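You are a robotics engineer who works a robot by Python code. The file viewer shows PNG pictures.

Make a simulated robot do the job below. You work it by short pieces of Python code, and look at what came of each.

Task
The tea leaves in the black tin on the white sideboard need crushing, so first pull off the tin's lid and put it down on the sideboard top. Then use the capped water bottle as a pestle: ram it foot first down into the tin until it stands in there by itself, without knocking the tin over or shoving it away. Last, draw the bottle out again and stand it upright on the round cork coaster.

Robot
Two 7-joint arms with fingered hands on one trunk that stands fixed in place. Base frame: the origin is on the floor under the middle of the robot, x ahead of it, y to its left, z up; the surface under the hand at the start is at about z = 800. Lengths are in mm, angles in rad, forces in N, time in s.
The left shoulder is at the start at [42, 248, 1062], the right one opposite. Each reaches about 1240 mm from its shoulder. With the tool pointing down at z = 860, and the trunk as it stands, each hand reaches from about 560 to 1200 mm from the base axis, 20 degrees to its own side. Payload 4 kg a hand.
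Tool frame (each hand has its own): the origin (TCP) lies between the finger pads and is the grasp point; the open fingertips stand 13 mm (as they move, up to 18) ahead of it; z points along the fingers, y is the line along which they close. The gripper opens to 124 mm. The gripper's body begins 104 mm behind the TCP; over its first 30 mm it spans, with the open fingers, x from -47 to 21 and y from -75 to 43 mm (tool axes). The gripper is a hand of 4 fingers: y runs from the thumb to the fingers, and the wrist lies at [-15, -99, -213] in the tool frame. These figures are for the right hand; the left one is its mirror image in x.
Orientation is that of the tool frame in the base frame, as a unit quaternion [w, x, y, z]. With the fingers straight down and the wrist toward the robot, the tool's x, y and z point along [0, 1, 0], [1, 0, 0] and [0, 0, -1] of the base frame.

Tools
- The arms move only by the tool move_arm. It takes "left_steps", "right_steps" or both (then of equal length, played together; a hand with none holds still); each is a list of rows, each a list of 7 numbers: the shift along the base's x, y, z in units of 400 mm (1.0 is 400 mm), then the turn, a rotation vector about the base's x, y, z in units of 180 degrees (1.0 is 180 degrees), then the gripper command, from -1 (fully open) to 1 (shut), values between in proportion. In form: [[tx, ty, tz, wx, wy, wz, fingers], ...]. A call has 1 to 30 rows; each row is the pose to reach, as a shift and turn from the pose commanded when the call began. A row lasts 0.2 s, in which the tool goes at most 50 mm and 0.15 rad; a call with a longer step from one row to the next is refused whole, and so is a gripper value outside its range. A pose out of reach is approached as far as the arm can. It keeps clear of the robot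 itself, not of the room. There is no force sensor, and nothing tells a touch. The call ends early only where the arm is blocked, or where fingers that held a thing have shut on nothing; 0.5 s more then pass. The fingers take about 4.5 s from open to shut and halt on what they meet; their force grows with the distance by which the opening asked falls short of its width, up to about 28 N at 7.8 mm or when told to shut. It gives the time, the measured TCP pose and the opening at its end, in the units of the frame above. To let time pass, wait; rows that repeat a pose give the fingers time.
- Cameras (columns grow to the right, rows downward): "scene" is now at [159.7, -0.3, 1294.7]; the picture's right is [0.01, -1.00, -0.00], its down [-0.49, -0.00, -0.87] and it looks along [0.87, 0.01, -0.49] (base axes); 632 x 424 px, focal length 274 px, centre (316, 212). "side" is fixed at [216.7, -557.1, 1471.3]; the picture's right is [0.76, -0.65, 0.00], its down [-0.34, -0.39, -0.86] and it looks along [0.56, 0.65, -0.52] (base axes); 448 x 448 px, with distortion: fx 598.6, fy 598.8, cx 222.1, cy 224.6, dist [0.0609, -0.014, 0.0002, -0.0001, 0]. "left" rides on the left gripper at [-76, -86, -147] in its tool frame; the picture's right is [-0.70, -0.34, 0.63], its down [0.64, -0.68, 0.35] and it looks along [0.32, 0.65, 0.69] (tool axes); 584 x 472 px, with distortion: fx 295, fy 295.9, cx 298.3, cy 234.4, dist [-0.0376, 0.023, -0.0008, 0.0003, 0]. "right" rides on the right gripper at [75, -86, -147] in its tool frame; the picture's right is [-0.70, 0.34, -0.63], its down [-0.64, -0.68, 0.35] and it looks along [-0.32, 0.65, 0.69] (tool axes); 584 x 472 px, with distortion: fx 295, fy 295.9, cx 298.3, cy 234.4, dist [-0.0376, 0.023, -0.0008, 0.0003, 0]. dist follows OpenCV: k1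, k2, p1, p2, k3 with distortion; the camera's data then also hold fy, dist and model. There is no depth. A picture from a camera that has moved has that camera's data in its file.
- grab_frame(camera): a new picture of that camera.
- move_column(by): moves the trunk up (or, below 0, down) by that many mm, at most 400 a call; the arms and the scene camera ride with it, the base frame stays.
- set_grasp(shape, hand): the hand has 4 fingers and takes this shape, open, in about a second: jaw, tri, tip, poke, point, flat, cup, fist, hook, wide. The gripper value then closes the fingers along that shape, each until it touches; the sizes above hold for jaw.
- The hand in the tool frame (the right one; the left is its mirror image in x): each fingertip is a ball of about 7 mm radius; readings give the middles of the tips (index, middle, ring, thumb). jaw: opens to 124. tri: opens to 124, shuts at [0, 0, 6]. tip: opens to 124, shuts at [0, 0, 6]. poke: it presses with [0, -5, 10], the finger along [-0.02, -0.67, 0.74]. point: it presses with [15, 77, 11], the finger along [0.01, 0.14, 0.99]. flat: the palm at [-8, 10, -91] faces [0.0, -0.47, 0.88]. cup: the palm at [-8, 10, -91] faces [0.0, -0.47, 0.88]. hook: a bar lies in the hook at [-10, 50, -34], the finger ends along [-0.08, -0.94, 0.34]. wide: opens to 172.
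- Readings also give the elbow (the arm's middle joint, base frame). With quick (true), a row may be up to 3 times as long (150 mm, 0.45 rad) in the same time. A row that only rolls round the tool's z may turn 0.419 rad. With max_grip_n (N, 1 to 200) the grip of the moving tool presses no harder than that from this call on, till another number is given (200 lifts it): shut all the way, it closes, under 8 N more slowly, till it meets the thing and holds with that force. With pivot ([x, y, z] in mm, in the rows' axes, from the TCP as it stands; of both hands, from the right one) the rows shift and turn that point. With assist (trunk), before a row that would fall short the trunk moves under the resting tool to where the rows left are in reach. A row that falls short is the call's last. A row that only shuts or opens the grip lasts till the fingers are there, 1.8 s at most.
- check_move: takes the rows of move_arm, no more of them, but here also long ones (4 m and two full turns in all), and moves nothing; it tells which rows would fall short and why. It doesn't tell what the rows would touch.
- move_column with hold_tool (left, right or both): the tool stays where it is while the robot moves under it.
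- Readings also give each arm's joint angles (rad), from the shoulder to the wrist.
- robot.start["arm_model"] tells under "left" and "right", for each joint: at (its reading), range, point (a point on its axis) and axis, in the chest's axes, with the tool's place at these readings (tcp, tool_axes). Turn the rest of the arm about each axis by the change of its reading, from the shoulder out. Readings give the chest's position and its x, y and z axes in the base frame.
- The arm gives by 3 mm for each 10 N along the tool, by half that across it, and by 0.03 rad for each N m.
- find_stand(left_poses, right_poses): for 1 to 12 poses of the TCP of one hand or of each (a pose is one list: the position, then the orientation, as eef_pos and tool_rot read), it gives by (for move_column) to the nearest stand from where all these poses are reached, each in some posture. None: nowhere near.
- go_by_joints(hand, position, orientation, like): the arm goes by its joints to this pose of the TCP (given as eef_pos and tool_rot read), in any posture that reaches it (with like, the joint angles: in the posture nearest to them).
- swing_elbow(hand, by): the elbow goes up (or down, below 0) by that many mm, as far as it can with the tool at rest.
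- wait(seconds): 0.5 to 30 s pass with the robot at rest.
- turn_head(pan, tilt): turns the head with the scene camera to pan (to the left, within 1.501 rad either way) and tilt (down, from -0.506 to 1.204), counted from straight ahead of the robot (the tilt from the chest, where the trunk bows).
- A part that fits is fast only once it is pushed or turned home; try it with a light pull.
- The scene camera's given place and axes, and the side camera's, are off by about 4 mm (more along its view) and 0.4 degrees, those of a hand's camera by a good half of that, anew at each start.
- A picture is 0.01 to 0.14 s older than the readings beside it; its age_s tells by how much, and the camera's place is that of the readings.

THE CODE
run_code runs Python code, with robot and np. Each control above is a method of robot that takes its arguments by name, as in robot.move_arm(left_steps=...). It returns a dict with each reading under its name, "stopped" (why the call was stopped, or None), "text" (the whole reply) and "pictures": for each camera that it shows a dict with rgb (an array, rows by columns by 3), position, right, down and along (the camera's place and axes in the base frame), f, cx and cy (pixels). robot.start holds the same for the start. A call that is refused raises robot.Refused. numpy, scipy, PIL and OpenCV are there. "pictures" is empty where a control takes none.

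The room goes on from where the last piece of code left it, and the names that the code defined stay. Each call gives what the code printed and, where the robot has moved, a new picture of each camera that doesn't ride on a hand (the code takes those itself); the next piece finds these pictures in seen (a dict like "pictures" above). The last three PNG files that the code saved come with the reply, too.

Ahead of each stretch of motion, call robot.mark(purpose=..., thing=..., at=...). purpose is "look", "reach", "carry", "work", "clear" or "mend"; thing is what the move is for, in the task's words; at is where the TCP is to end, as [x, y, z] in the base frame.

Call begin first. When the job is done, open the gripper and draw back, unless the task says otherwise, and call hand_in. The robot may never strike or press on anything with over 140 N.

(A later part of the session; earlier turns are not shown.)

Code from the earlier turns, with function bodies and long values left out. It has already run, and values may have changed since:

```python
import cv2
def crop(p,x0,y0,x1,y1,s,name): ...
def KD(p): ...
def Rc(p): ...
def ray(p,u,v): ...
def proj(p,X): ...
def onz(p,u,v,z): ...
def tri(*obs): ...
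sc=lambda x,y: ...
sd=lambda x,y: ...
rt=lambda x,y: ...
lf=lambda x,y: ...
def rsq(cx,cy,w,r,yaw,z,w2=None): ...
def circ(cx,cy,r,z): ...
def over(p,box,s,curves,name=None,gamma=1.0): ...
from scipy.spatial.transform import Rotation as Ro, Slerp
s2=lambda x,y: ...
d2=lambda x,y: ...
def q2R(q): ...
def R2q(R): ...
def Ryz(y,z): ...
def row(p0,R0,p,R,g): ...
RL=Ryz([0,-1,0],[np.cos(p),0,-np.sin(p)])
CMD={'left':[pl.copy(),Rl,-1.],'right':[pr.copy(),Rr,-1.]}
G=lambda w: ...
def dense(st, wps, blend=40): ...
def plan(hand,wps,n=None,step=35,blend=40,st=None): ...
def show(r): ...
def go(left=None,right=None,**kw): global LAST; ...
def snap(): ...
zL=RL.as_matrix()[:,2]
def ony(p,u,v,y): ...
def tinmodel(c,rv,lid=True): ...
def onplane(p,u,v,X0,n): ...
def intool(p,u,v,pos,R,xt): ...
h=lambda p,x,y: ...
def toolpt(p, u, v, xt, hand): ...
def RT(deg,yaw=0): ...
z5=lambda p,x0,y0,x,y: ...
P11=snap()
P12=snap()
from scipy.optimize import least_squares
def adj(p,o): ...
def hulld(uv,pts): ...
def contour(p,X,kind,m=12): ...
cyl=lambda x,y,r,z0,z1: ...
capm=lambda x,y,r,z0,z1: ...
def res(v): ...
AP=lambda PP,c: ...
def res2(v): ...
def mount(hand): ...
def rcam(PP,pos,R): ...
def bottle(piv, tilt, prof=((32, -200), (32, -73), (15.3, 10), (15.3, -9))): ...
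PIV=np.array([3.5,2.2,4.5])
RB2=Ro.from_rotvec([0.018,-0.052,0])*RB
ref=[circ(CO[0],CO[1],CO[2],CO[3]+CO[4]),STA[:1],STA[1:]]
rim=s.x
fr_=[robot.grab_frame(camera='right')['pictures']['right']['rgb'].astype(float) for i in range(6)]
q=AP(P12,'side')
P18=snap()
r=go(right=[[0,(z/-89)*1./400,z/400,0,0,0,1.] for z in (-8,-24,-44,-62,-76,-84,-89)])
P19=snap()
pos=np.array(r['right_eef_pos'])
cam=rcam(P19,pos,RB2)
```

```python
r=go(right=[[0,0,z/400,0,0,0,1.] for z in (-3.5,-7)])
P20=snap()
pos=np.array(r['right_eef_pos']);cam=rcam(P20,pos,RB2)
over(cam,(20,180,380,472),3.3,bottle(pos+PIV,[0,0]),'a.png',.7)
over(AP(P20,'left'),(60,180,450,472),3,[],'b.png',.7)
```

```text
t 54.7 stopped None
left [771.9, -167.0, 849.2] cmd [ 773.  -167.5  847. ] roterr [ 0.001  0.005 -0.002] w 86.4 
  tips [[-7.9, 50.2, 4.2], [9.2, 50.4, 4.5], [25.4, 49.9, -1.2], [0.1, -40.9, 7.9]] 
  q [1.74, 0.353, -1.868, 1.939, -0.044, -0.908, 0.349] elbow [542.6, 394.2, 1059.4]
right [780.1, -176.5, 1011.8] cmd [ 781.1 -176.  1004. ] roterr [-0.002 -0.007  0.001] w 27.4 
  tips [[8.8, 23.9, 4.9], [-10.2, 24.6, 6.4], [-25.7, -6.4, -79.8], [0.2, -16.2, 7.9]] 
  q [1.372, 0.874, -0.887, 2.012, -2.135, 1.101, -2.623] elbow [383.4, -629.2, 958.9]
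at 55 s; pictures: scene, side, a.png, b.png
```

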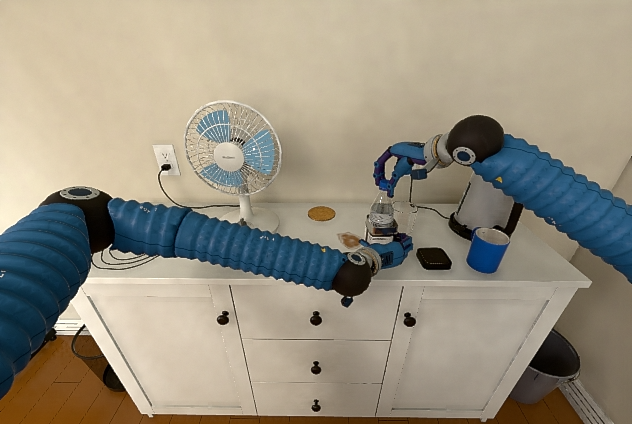

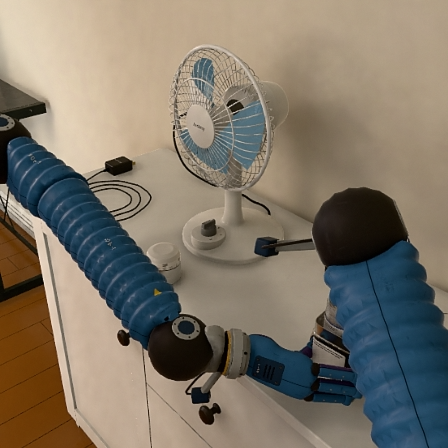

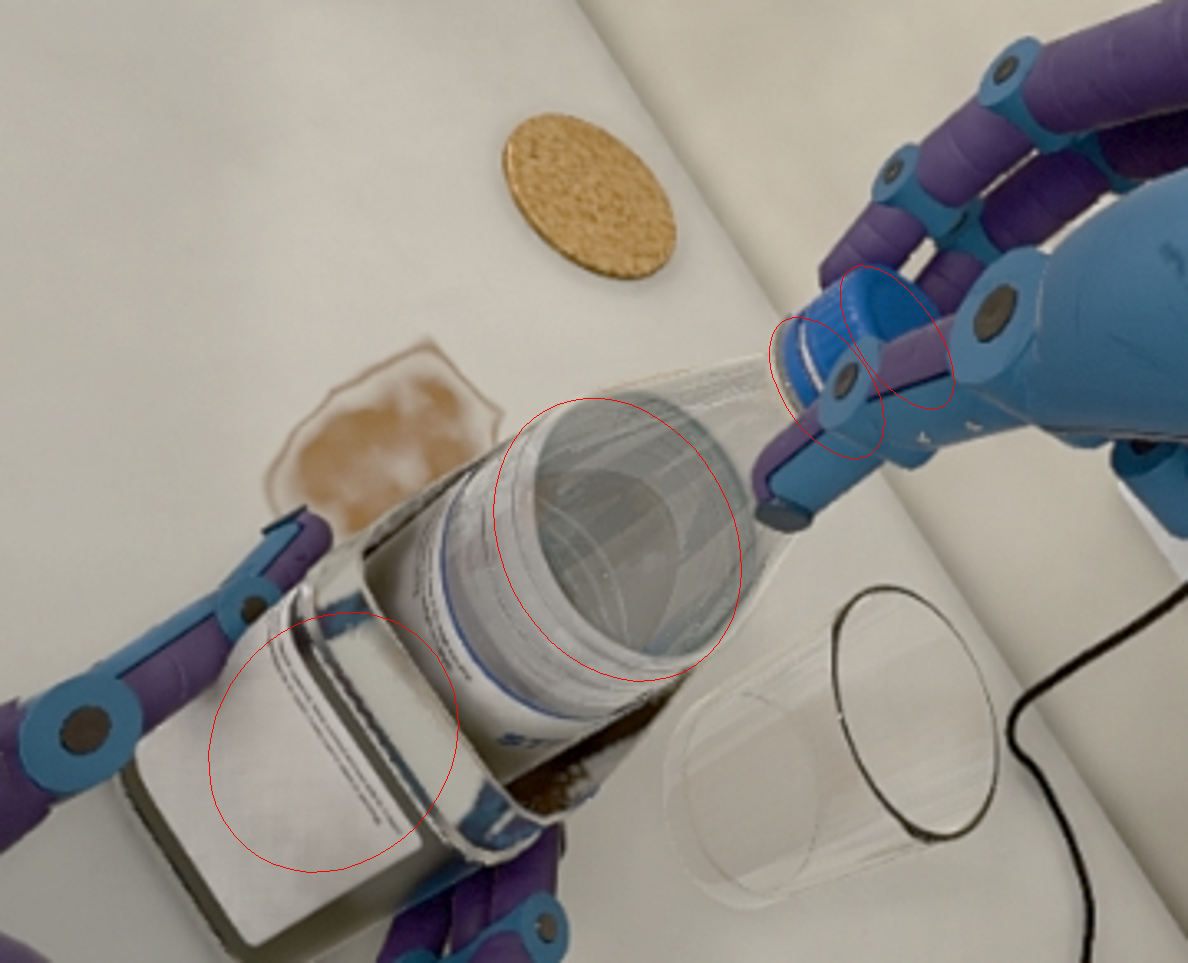

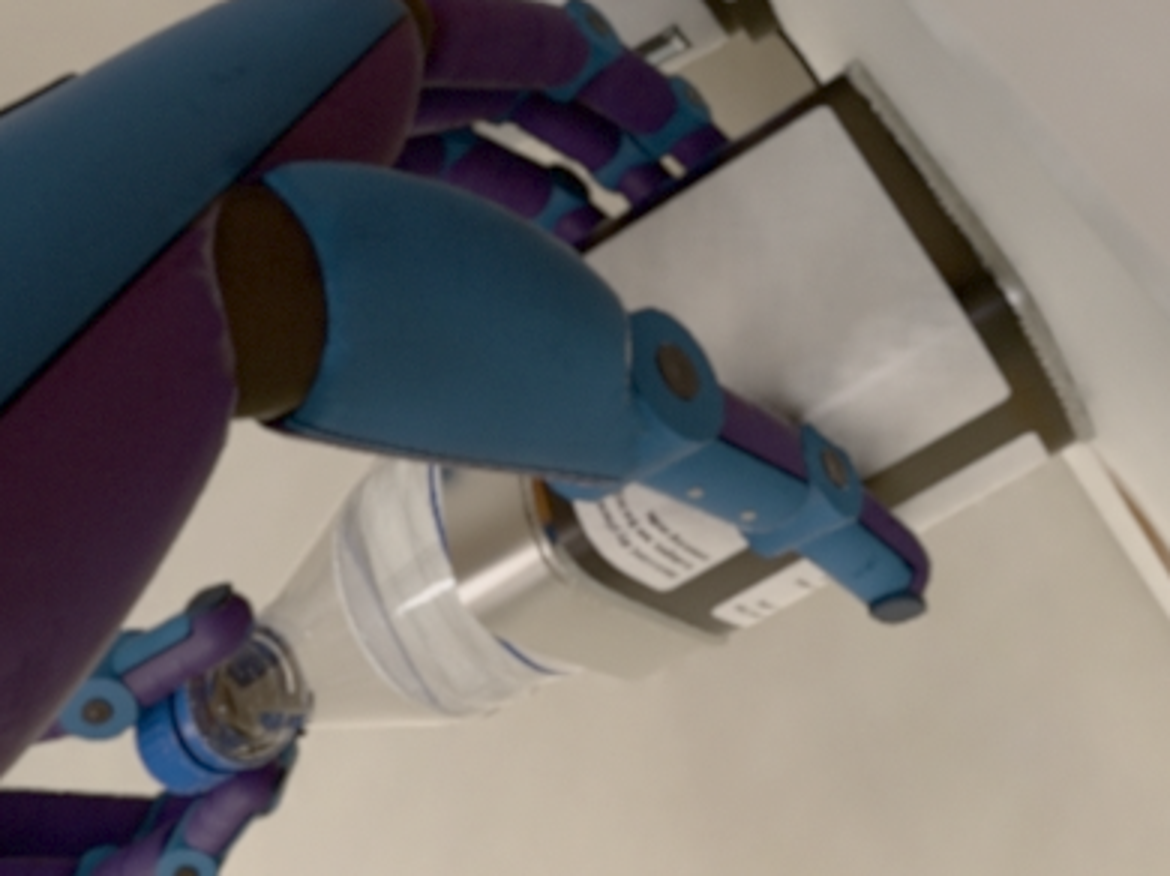

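```python
robot.mark(purpose='clear',thing="water bottle standing in the tin",at=[781,-176,1011])
r=go([[0,0,0,0,0,0,1.],[0,0,0,0,0,0,G(104)]],[[0,0,6/400,0,0,0,1.],[0,0,6/400,0,0,0,G(62)]])
r=robot.wait(seconds=2.0);LAST=r;show(r)
P21=snap()
pos=np.array(r['right_eef_pos']);cam=rcam(P21,pos,RB2)
over(cam,(20,180,380,472),3.3,bottle(pos+PIV,[0,0]),'a.png',.7)
over(AP(P21,'left'),(60,180,450,472),3,[],'b.png',.7)
over(AP(P21,'scene'),(340,120,450,280),7,[],'c.png',.7)
```

```text
t 56.9 stopped None
left [772.4, -166.9, 849.0] cmd [ 773.  -167.5  847. ] roterr [-0.002  0.004 -0.001] w 102.7 
  tips [[-6.8, 60.0, 3.4], [8.6, 59.0, 3.9], [26.2, 59.1, -1.6], [0.0, -60.3, 4.1]] 
  q [1.738, 0.354, -1.866, 1.943, -0.049, -0.909, 0.351] elbow [542.7, 394.9, 1057.7]
right [780.3, -174.5, 1011.0] cmd [ 781.1 -176.  1010. ] roterr [-0.001 -0.001  0.004] w 63.0 
  tips [[9.5, 38.1, 4.5], [-8.4, 37.9, 5.2], [-23.9, -9.5, -66.7], [0.4, -39.3, 6.1]] 
  q [1.375, 0.873, -0.887, 2.012, -2.131, 1.107, -2.621] elbow [383.7, -628.9, 961.4]
t 59.0 stopped None
left [772.4, -166.9, 848.8] cmd [ 773.  -167.5  847. ] roterr [-0.002  0.004 -0.001] w 103.9 
  tips [[-6.8, 60.0, 3.4], [8.6, 59.0, 3.9], [26.2, 59.1, -1.6], [0.0, -60.3, 4.1]] 
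  q [1.738, 0.354, -1.866, 1.941, -0.049, -0.909, 0.351] elbow [542.7, 394.9, 1057.7]
right [780.3, -174.5, 1010.9] cmd [ 781.1 -176.  1010. ] roterr [-0.001 -0.001  0.004] w 62.9 
  tips [[9.5, 38.1, 4.5], [-8.4, 37.9, 5.2], [-23.9, -9.5, -66.7], [0.4, -39.3, 6.1]] 
  q [1.375, 0.873, -0.887, 2.012, -2.131, 1.107, -2.621] elbow [383.7, -628.9, 961.4]
at 59 s; pictures: scene, side, a.png, b.png, c.png
```

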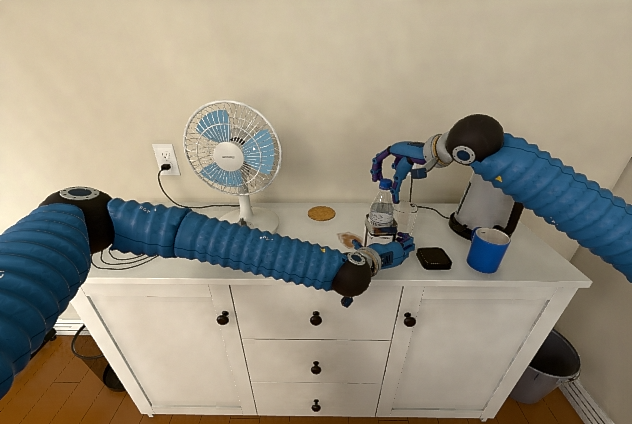

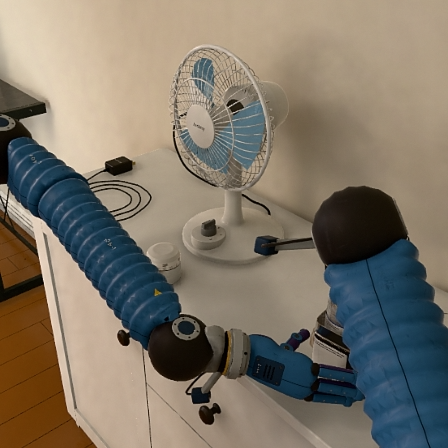

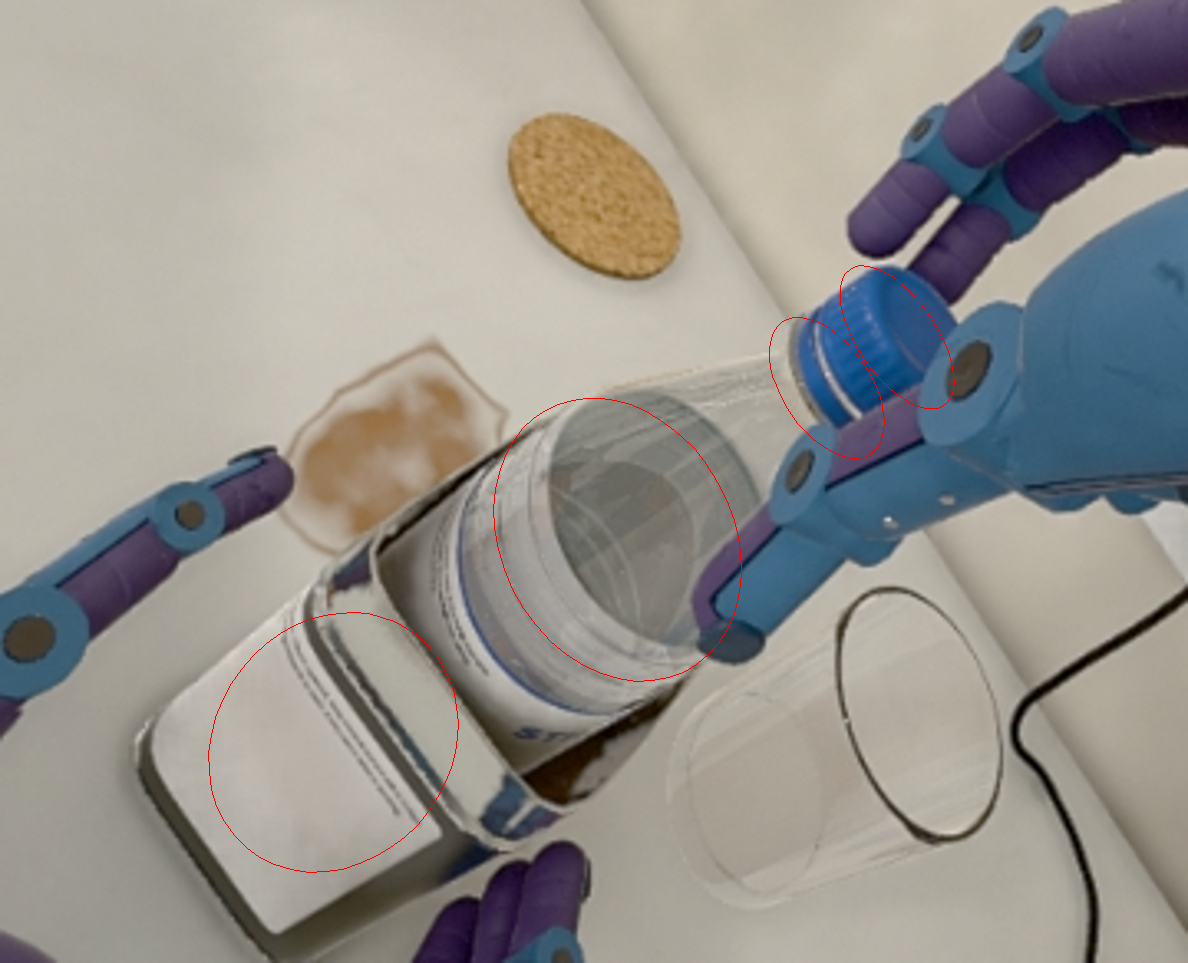

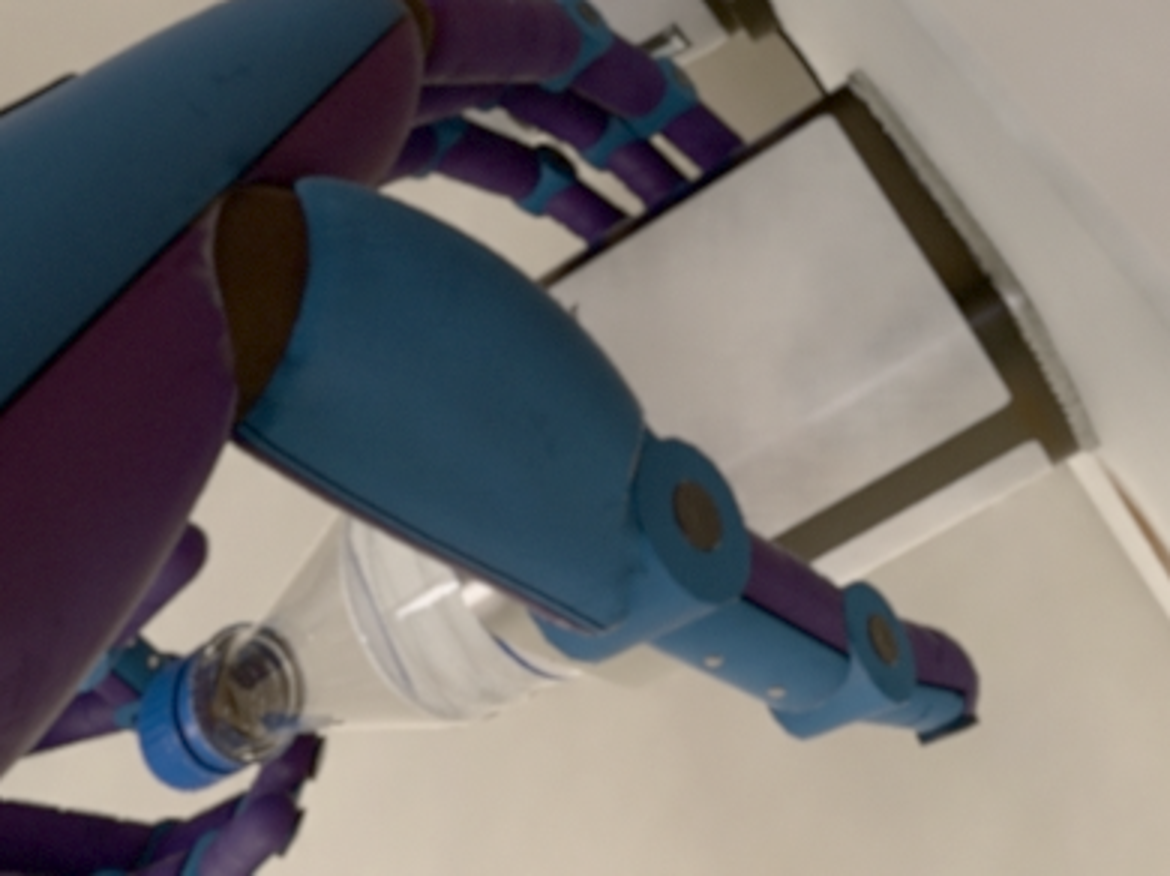

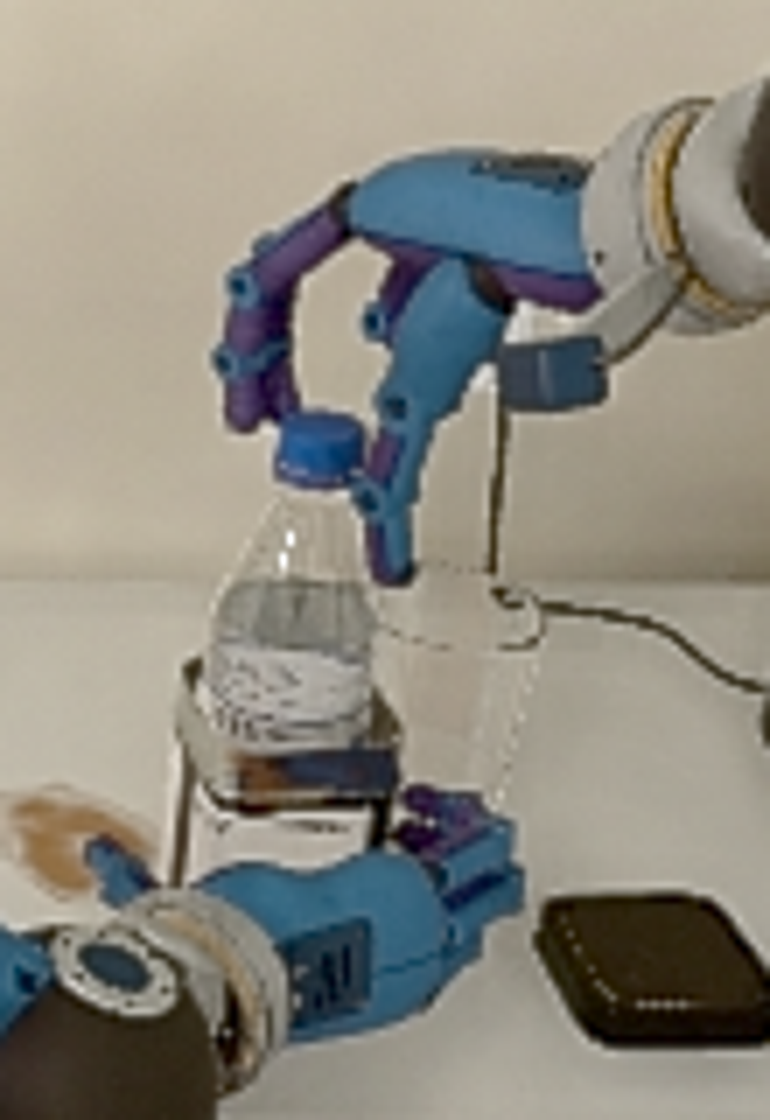

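```python
def patchshift(a,b,box,m=14):
    x0,y0,x1,y1=box;up=lambda im:cv2.resize(im,None,fx=4,fy=4,interpolation=cv2.INTER_CUBIC)
    T=up(a['rgb'][y0:y1,x0:x1]);I=up(b['rgb'][y0-m:y1+m,x0-m:x1+m])
    R_=cv2.matchTemplate(I,T,cv2.TM_CCOEFF_NORMED);_,mx,_,loc=cv2.minMaxLoc(R_);return np.array(loc)/4-m,round(mx,2)
dr,c1=patchshift(P19['right'],P21['right'],(248,274,270,298));dl,c2=patchshift(P19['left'],P21['left'],(104,428,128,444))
print(dr,c1,dl,c2)
p19=np.array([780.9,-175.,1013.7]);X0=p19+PIV
c19=rcam(P19,p19,RB2);lc=AP(P19,'left')
u_r=proj(c19,X0)[0]+dr;u_l=proj(lc,X0)[0]+dl
X,e=tri((cam,*u_r),(lc,*u_l));print(X0,X,e,'rel to hand',X-pos-PIV)
```

```text
[ 5. -1.] 0.98 [ 4.5  -2.75] 0.98
[ 784.4 -172.8 1018.2] [ 787.  -173.8 1016.8] [0.4, 0.4] rel to hand [ 3.2 -1.5  1.4]
at 59 s; pictures: none, as the robot has not moved
```

```python
robot.mark(purpose='reach',thing="water bottle",at=[783.5,-176,1012.3])
dd=np.array([2.8,-1.6,1.4])/400
r=go(right=[[*(dd*.5),0,0,0,1.],[*dd,0,0,0,1.],[*dd,0,0,0,1.],[*dd,0,0,0,1.],[*dd,0,0,0,1.],[*dd,0,0,0,1.],[*dd,0,0,0,1.],[*dd,0,0,0,1.]])
P22=snap()
pos=np.array(r['right_eef_pos']);cam=rcam(P22,pos,RB2)
over(cam,(20,180,380,472),3.3,bottle(pos+PIV,[0,0]),'a.png',.7)
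over(AP(P22,'left'),(60,180,450,472),3,[],'b.png',.7)
```

```text
t 61.4 stopped None
left [772.4, -166.9, 848.8] cmd [ 773.  -167.5  847. ] roterr [-0.002  0.004 -0.001] w 103.9 
  tips [[-6.8, 60.0, 3.4], [8.6, 59.0, 3.9], [26.2, 59.1, -1.6], [0.0, -60.3, 4.1]] 
  q [1.738, 0.354, -1.866, 1.943, -0.049, -0.909, 0.351] elbow [542.7, 394.9, 1057.7]
right [784.2, -175.9, 1012.4] cmd [ 783.9 -177.6 1011.4] roterr [-0.001 -0.006  0.001] w 27.9 
  tips [[8.6, 22.5, 5.0], [-9.7, 22.5, 4.8], [-24.4, -7.6, -75.5], [0.7, -17.9, 7.6]] 
  q [1.377, 0.871, -0.887, 2.005, -2.129, 1.103, -2.627] elbow [384.2, -628.1, 962.6]
at 62 s; pictures: scene, side, a.png, b.png
```

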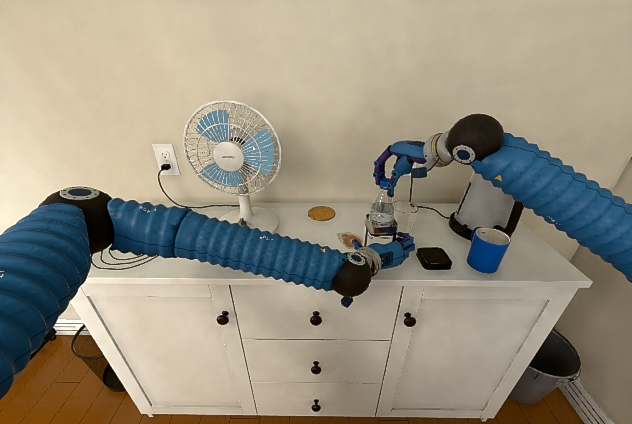

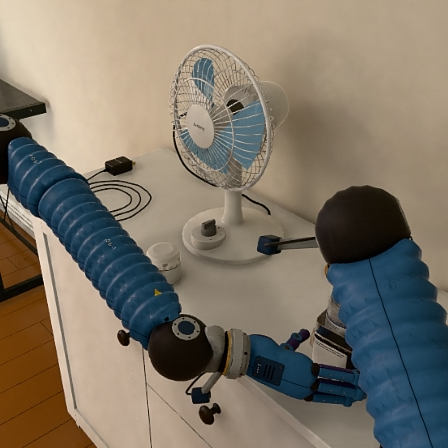

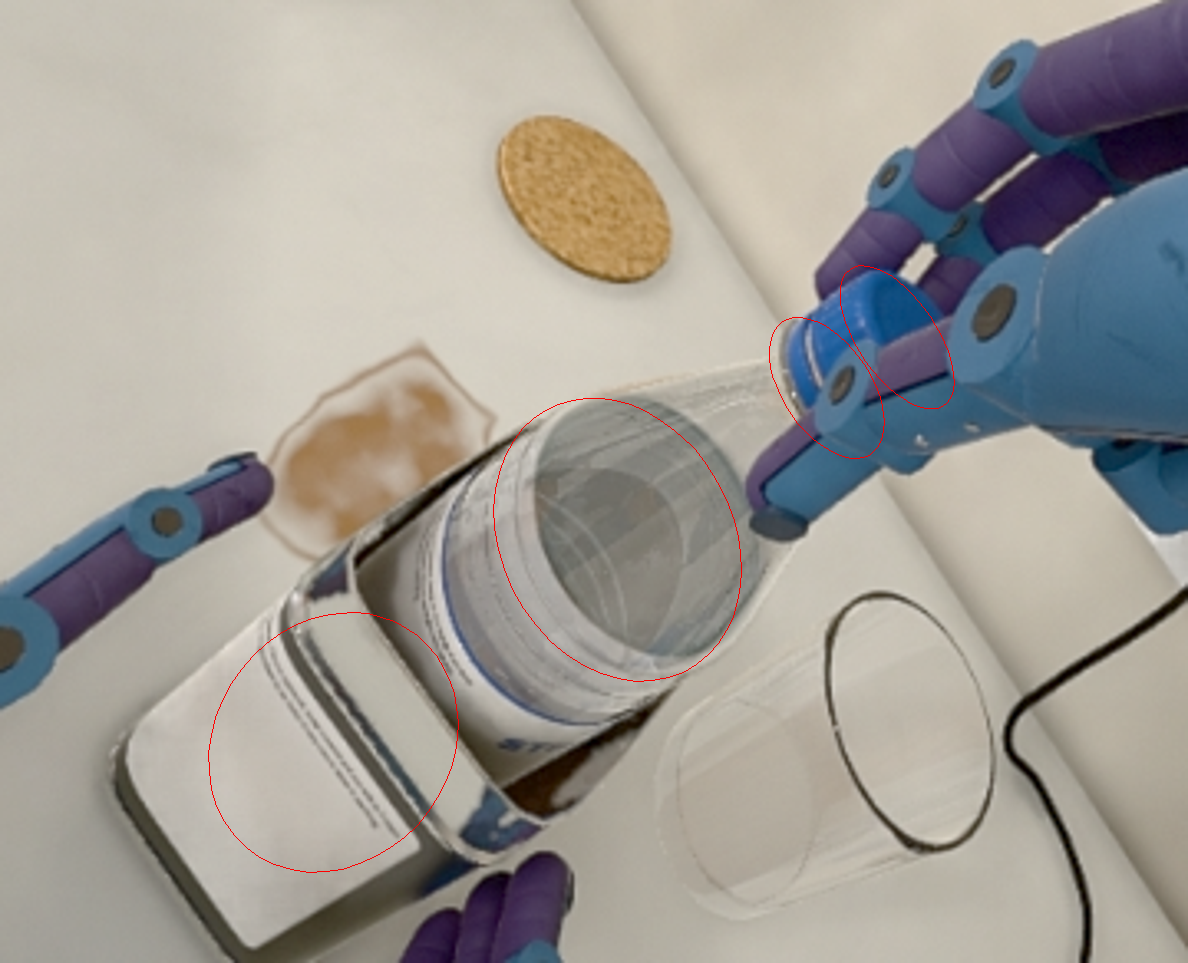

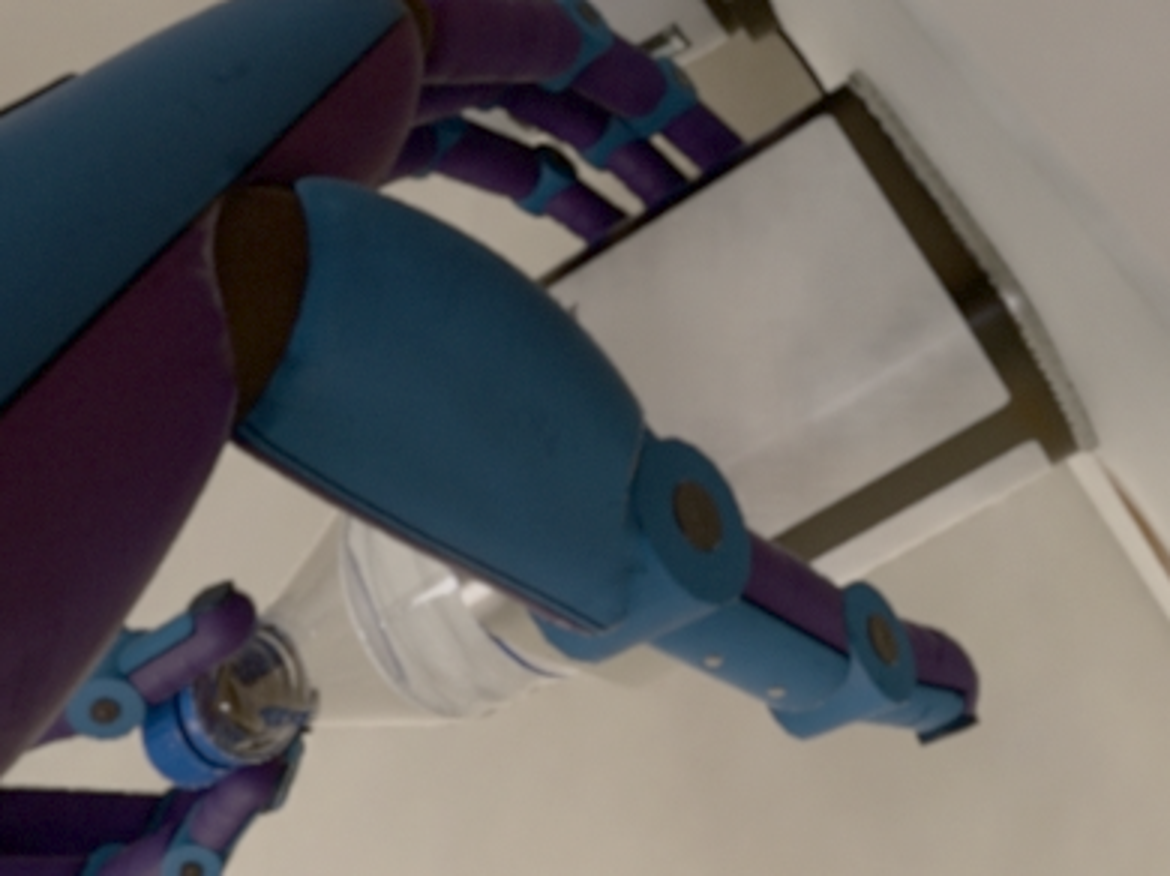

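```python
robot.mark(purpose='work',thing="water bottle out of the tin",at=[784,-176,1138])
r=go(right=[[0,1/400,z/400,0,0,0,1.] for z in (3,9,18,27,32)])
P23=snap()
print('tin shift in left cam',patchshift(P22['left'],P23['left'],(330,195,430,335)))
pos=np.array(r['right_eef_pos']);cam=rcam(P23,pos,RB2)
over(cam,(20,180,380,472),3.3,bottle(pos+PIV,[0,0]),'a.png',.7)
over(AP(P23,'left'),(60,180,450,472),3,[],'b.png',.7)
```

```text
t 63.3 stopped None
left [772.3, -168.1, 848.0] cmd [ 773.  -167.5  847. ] roterr [-0.002  0.004 -0.001] w 103.9 
  tips [[-6.8, 60.0, 3.4], [8.6, 59.0, 3.9], [26.2, 59.1, -1.6], [0.0, -60.3, 4.1]] 
  q [1.738, 0.354, -1.866, 1.943, -0.049, -0.909, 0.351] elbow [542.7, 394.9, 1057.7]
right [783.4, -175.7, 1043.0] cmd [ 783.9 -176.6 1043.4] roterr [-0.001 -0.003 -0.   ] w 27.1 
  tips [[8.6, 22.5, 5.0], [-9.3, 22.6, 5.1], [-25.4, -6.0, -80.2], [0.7, -17.9, 7.6]] 
  q [1.426, 0.857, -0.876, 1.99, -2.091, 1.145, -2.635] elbow [395.4, -621.6, 977.2]
tin shift in left cam (array([-2.75, -4.5 ]), 0.99)
at 64 s; pictures: scene, side, a.png, b.png
```

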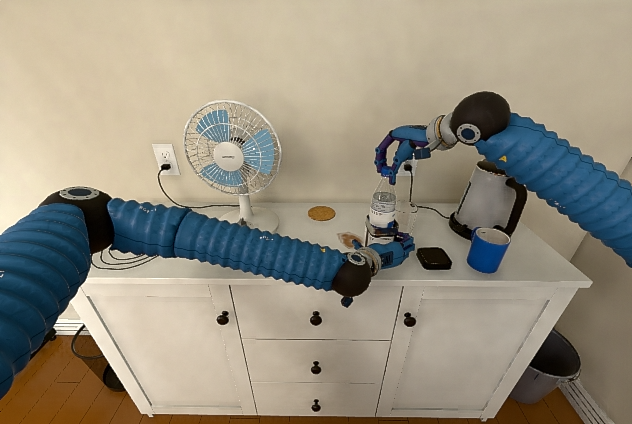

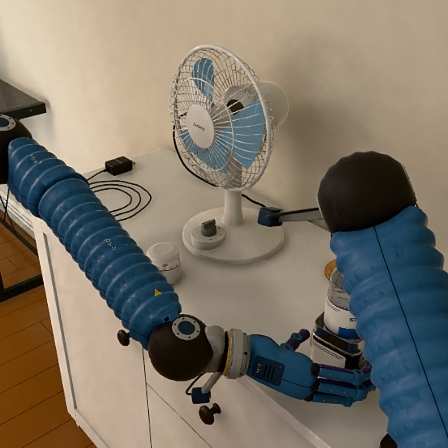

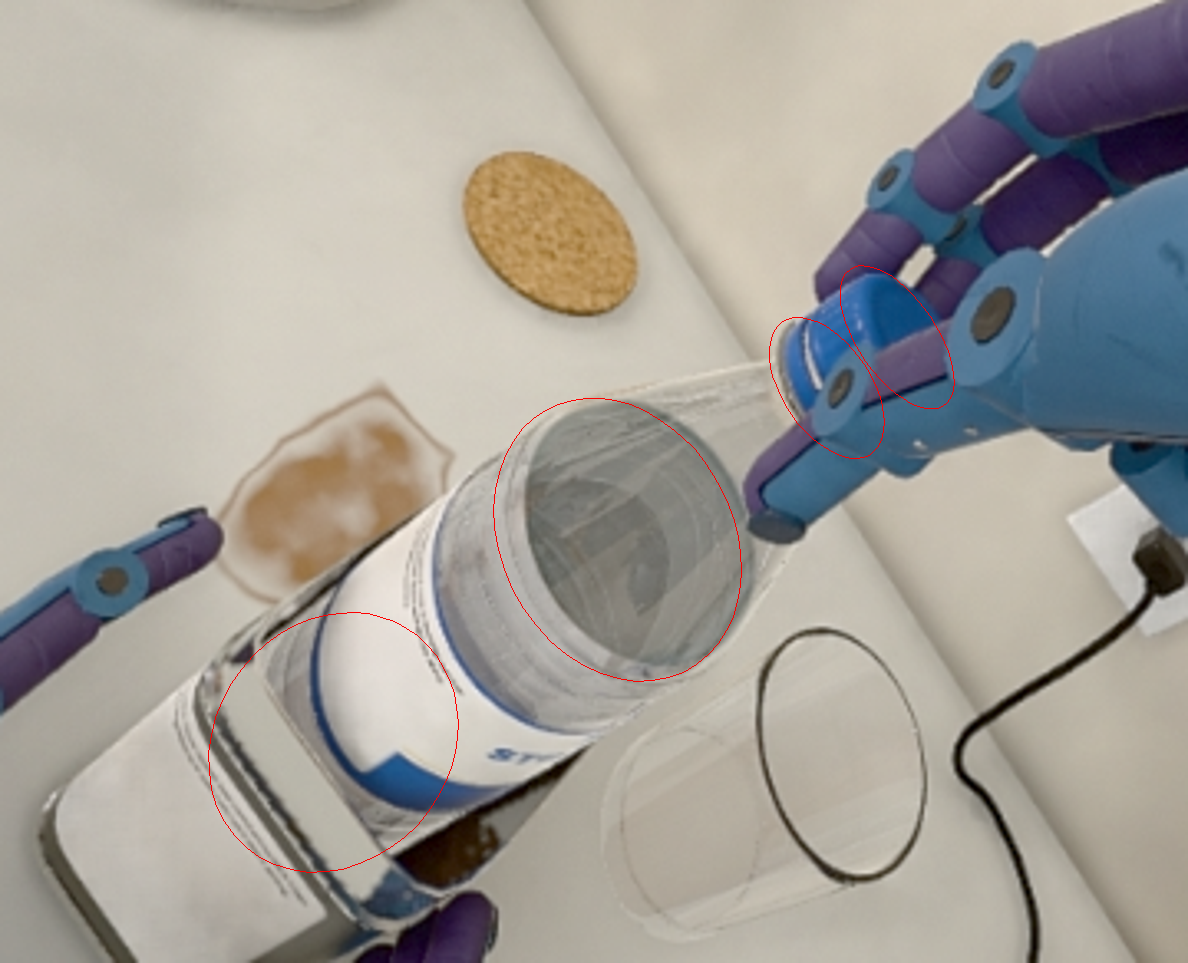

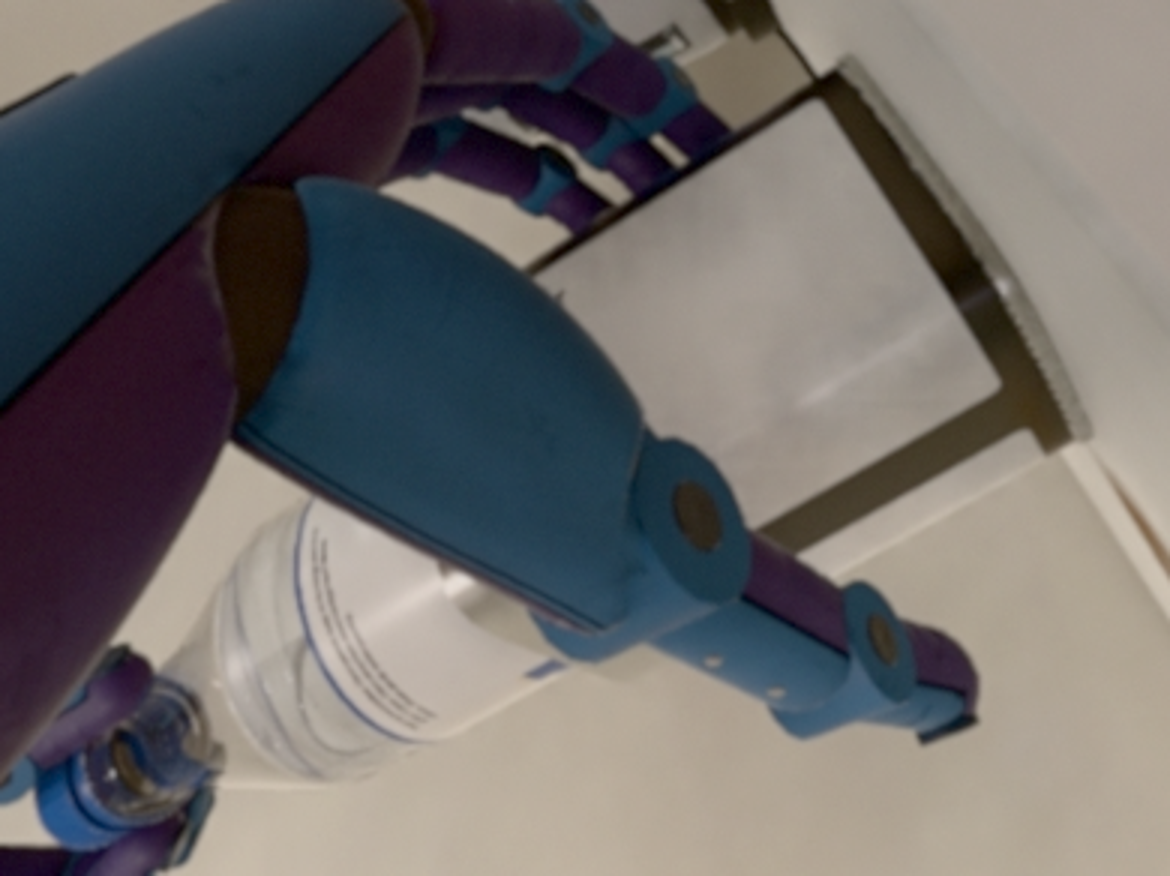

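```python
RB3=Ro.from_rotvec([0.008,-0.02,0])*RB2
Rrows=plan('right',[([782.5,-176.6,1138],RB3,1.)],n=8)
r=go(right=Rrows)
P24=snap()
print('tin shift in left cam',patchshift(P22['left'],P24['left'],(330,195,430,335)))
pos=np.array(r['right_eef_pos']);cam=rcam(P24,pos,RB3)
over(cam,(20,180,380,472),3.3,bottle(pos+PIV-[1,1,0],[0,0])+ref,'a.png',.7)
over(AP(P24,'left'),(60,180,450,472),3,[],'b.png',.7)
```

```text
t 65.8 stopped None
left [772.3, -168.1, 847.9] cmd [ 773.  -167.5  847. ] roterr [-0.002  0.004 -0.001] w 103.9 
  tips [[-6.8, 60.0, 3.4], [8.6, 59.0, 3.9], [26.2, 59.1, -1.6], [0.0, -60.3, 4.1]] 
  q [1.738, 0.354, -1.866, 1.943, -0.049, -0.909, 0.351] elbow [542.7, 394.9, 1057.7]
right [782.6, -176.2, 1136.6] cmd [ 782.5 -176.6 1138. ] roterr [-0.003  0.004  0.002] w 26.8 
  tips [[8.6, 22.5, 5.0], [-9.3, 22.6, 5.1], [-25.4, -6.0, -80.2], [0.7, -17.9, 7.6]] 
  q [1.559, 0.815, -0.845, 1.925, -2.002, 1.237, -2.66] elbow [418.8, -609.4, 1021.3]
tin shift in left cam (array([-2.25, -3.5 ]), 0.99)
at 66 s; pictures: scene, side, a.png, b.png
```

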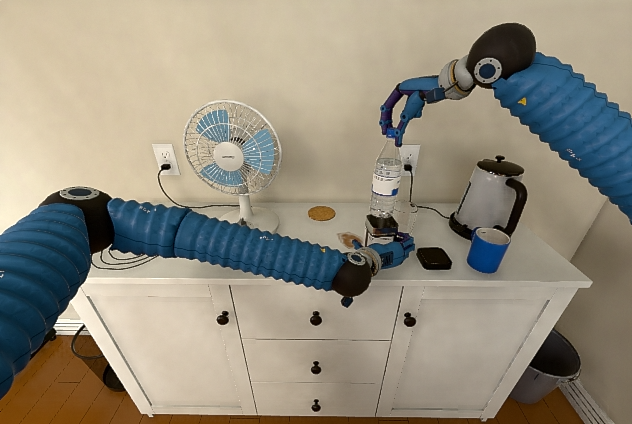

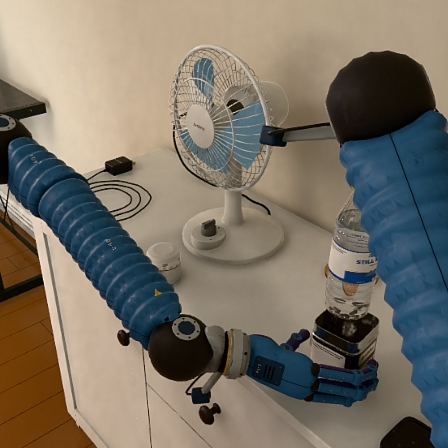

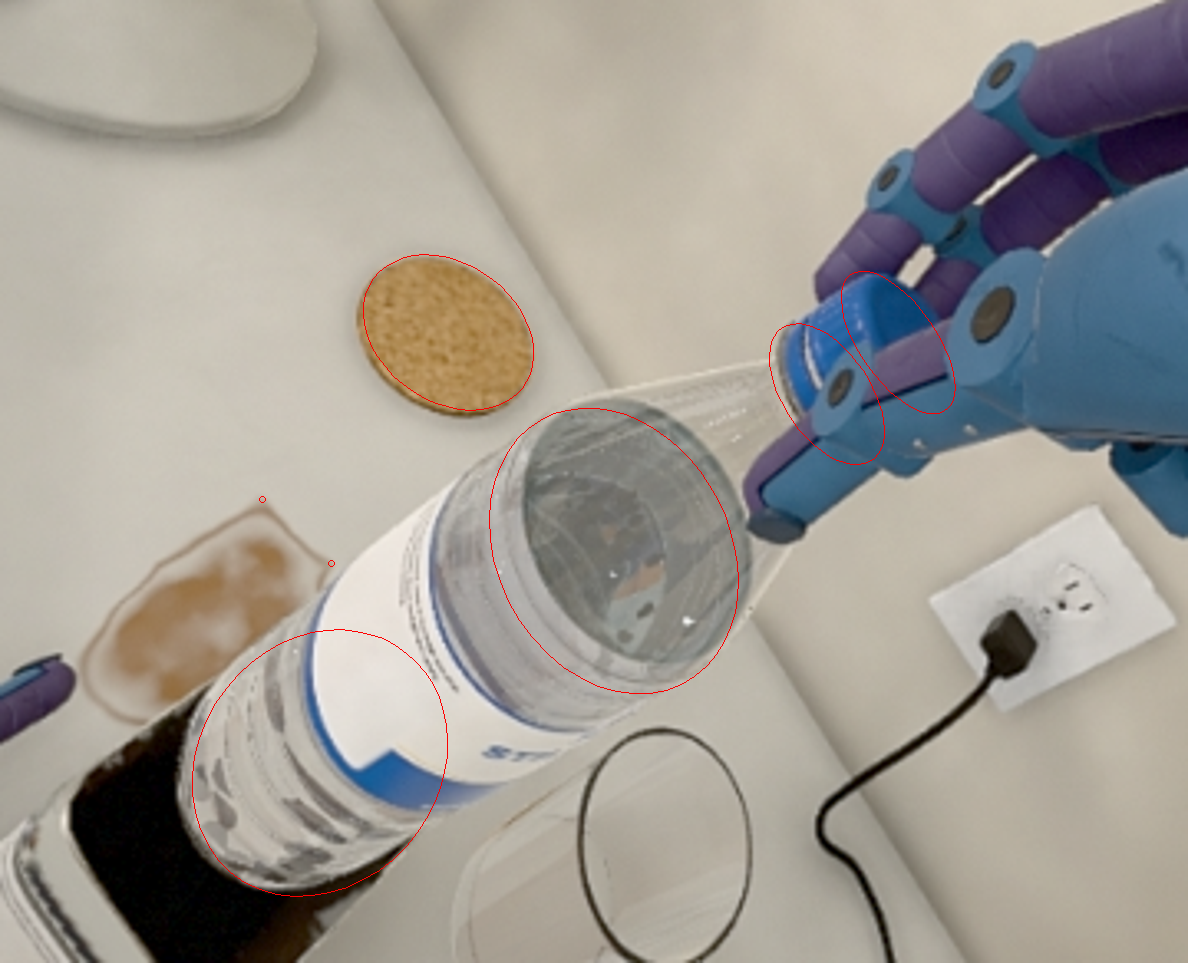

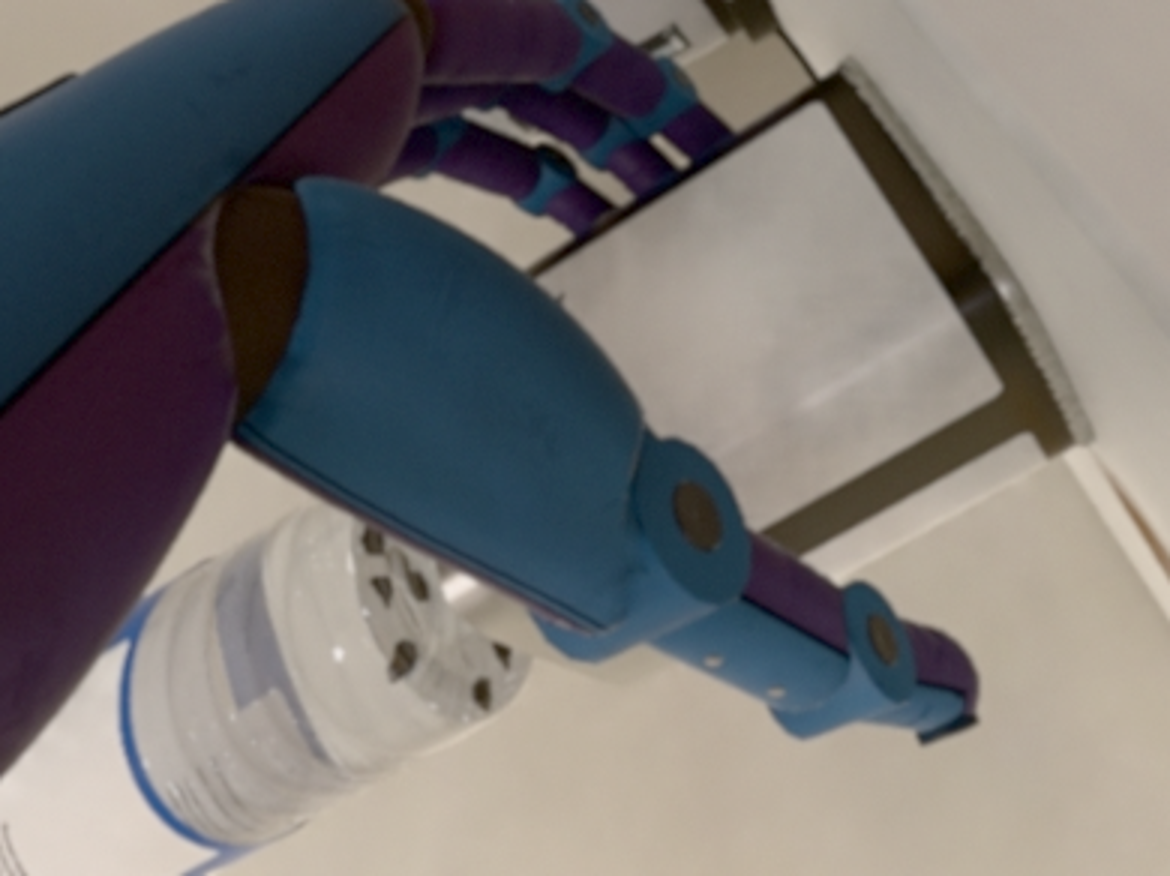

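```python
f24=np.array([(178,775),(190,715),(205,688),(190,835),(225,873),(280,890),(340,878),(390,850)])/3.3+[20,180]-.5
PIV2=PIV-[1,1,0]
s=least_squares(lambda t:hulld(proj(cam,np.vstack(bottle(pos+PIV2,t)[:2])),f24),[0.001,0.001],x_scale=.01)
tl=s.x-[-0.005,-0.001];print('tilt',tl)
RB4=Ro.from_rotvec([-tl[1],tl[0],0])*RB3
tgt=np.array([1007.5-PIV2[0],-16-PIV2[1]-.5,1015])
robot.mark(purpose='carry',thing="water bottle to the cork coaster",at=[tgt[0],tgt[1],1009])
Rrows=plan('right',[([870,-115,1148],RB4,1.),([tgt[0],tgt[1],1080],RB4,1.),(tgt,RB4,1.)],n=17,blend=[45,40])
Lrows=plan('left',[(CMD['left'][0]-85*zL,RL,G(112)),([625,-120,925],RL,G(124))],n=17,blend=25)
print((np.array(Rrows)[:,:3]*400+CMD['right'][0]).round())
t=robot.check_move(left_steps=Lrows,right_steps=Rrows)['text'];print(t)
assert 'every row' in t
r=go(Lrows,Rrows)
P25=snap()
pos=np.array(r['right_eef_pos']);cam=rcam(P25,pos,RB4)
over(cam,(20,180,380,472),3.3,bottle(pos+PIV2,[0,0])+ref,'a.png',.7)
over(AP(P25,'scene'),(280,110,380,240),8,bottle(pos+PIV2,[0,0])+ref,'b.png',.7)
over(AP(P25,'left'),(292,236,584,472),4,[],'c.png',.7)
```

```text
tilt [-0.0062  0.019 ]
[[ 789. -172. 1139.]
 [ 801. -164. 1140.]
 [ 820. -150. 1142.]
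 [ 838. -137. 1144.]
 [ 857. -124. 1144.]
 [ 875. -111. 1141.]
 [ 893.  -98. 1136.]
 [ 911.  -86. 1128.]
 [ 928.  -73. 1119.]
 [ 945.  -61. 1110.]
 [ 962.  -49. 1102.]
 [ 979.  -36. 1093.]
 [ 994.  -25. 1080.]
 [1004.  -19. 1061.]
 [1005.  -18. 1038.]
 [1005.  -18. 1023.]
 [1005.  -18. 1015.]]
every row is in reach
left fingertips at the last pose, as now bent (base frame): [[627.0, -179.0, 917.0], [631.0, -178.0, 933.0], [631.0, -178.0, 951.0], [629.0, -59.0, 924.0]]
right fingertips at the last pose, as now bent (base frame): [[1019.0, 2.0, 1020.0], [1029.0, -14.0, 1020.0], [982.0, -56.0, 1087.0], [993.0, -24.0, 1001.0]]
t 70.1 stopped None
left [624.1, -118.1, 925.2] cmd [ 625. -120.  925.] roterr [-0.002  0.004 -0.001] w 117.7 
  tips [[-8.0, 68.9, 5.5], [8.6, 69.4, 4.2], [26.2, 69.2, -0.7], [-0.2, -68.1, 1.1]] 
  q [1.843, 0.44, -1.831, 2.328, 0.066, -1.187, 0.321] elbow [525.5, 437.1, 1110.9]
right [1004.7, -16.9, 1015.0] cmd [1005.   -17.7 1015. ] roterr [ 0.002  0.    -0.004] w 28.4 
  tips [[7.8, 22.2, 6.0], [-7.2, 23.0, 6.1], [-25.4, -6.0, -80.2], [-0.6, -19.0, 8.2]] 
  q [1.534, 0.396, -1.009, 1.358, -2.238, 0.984, -2.801] elbow [529.0, -421.0, 986.7]
at 70 s; pictures: scene, side, a.png, b.png, c.png
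```

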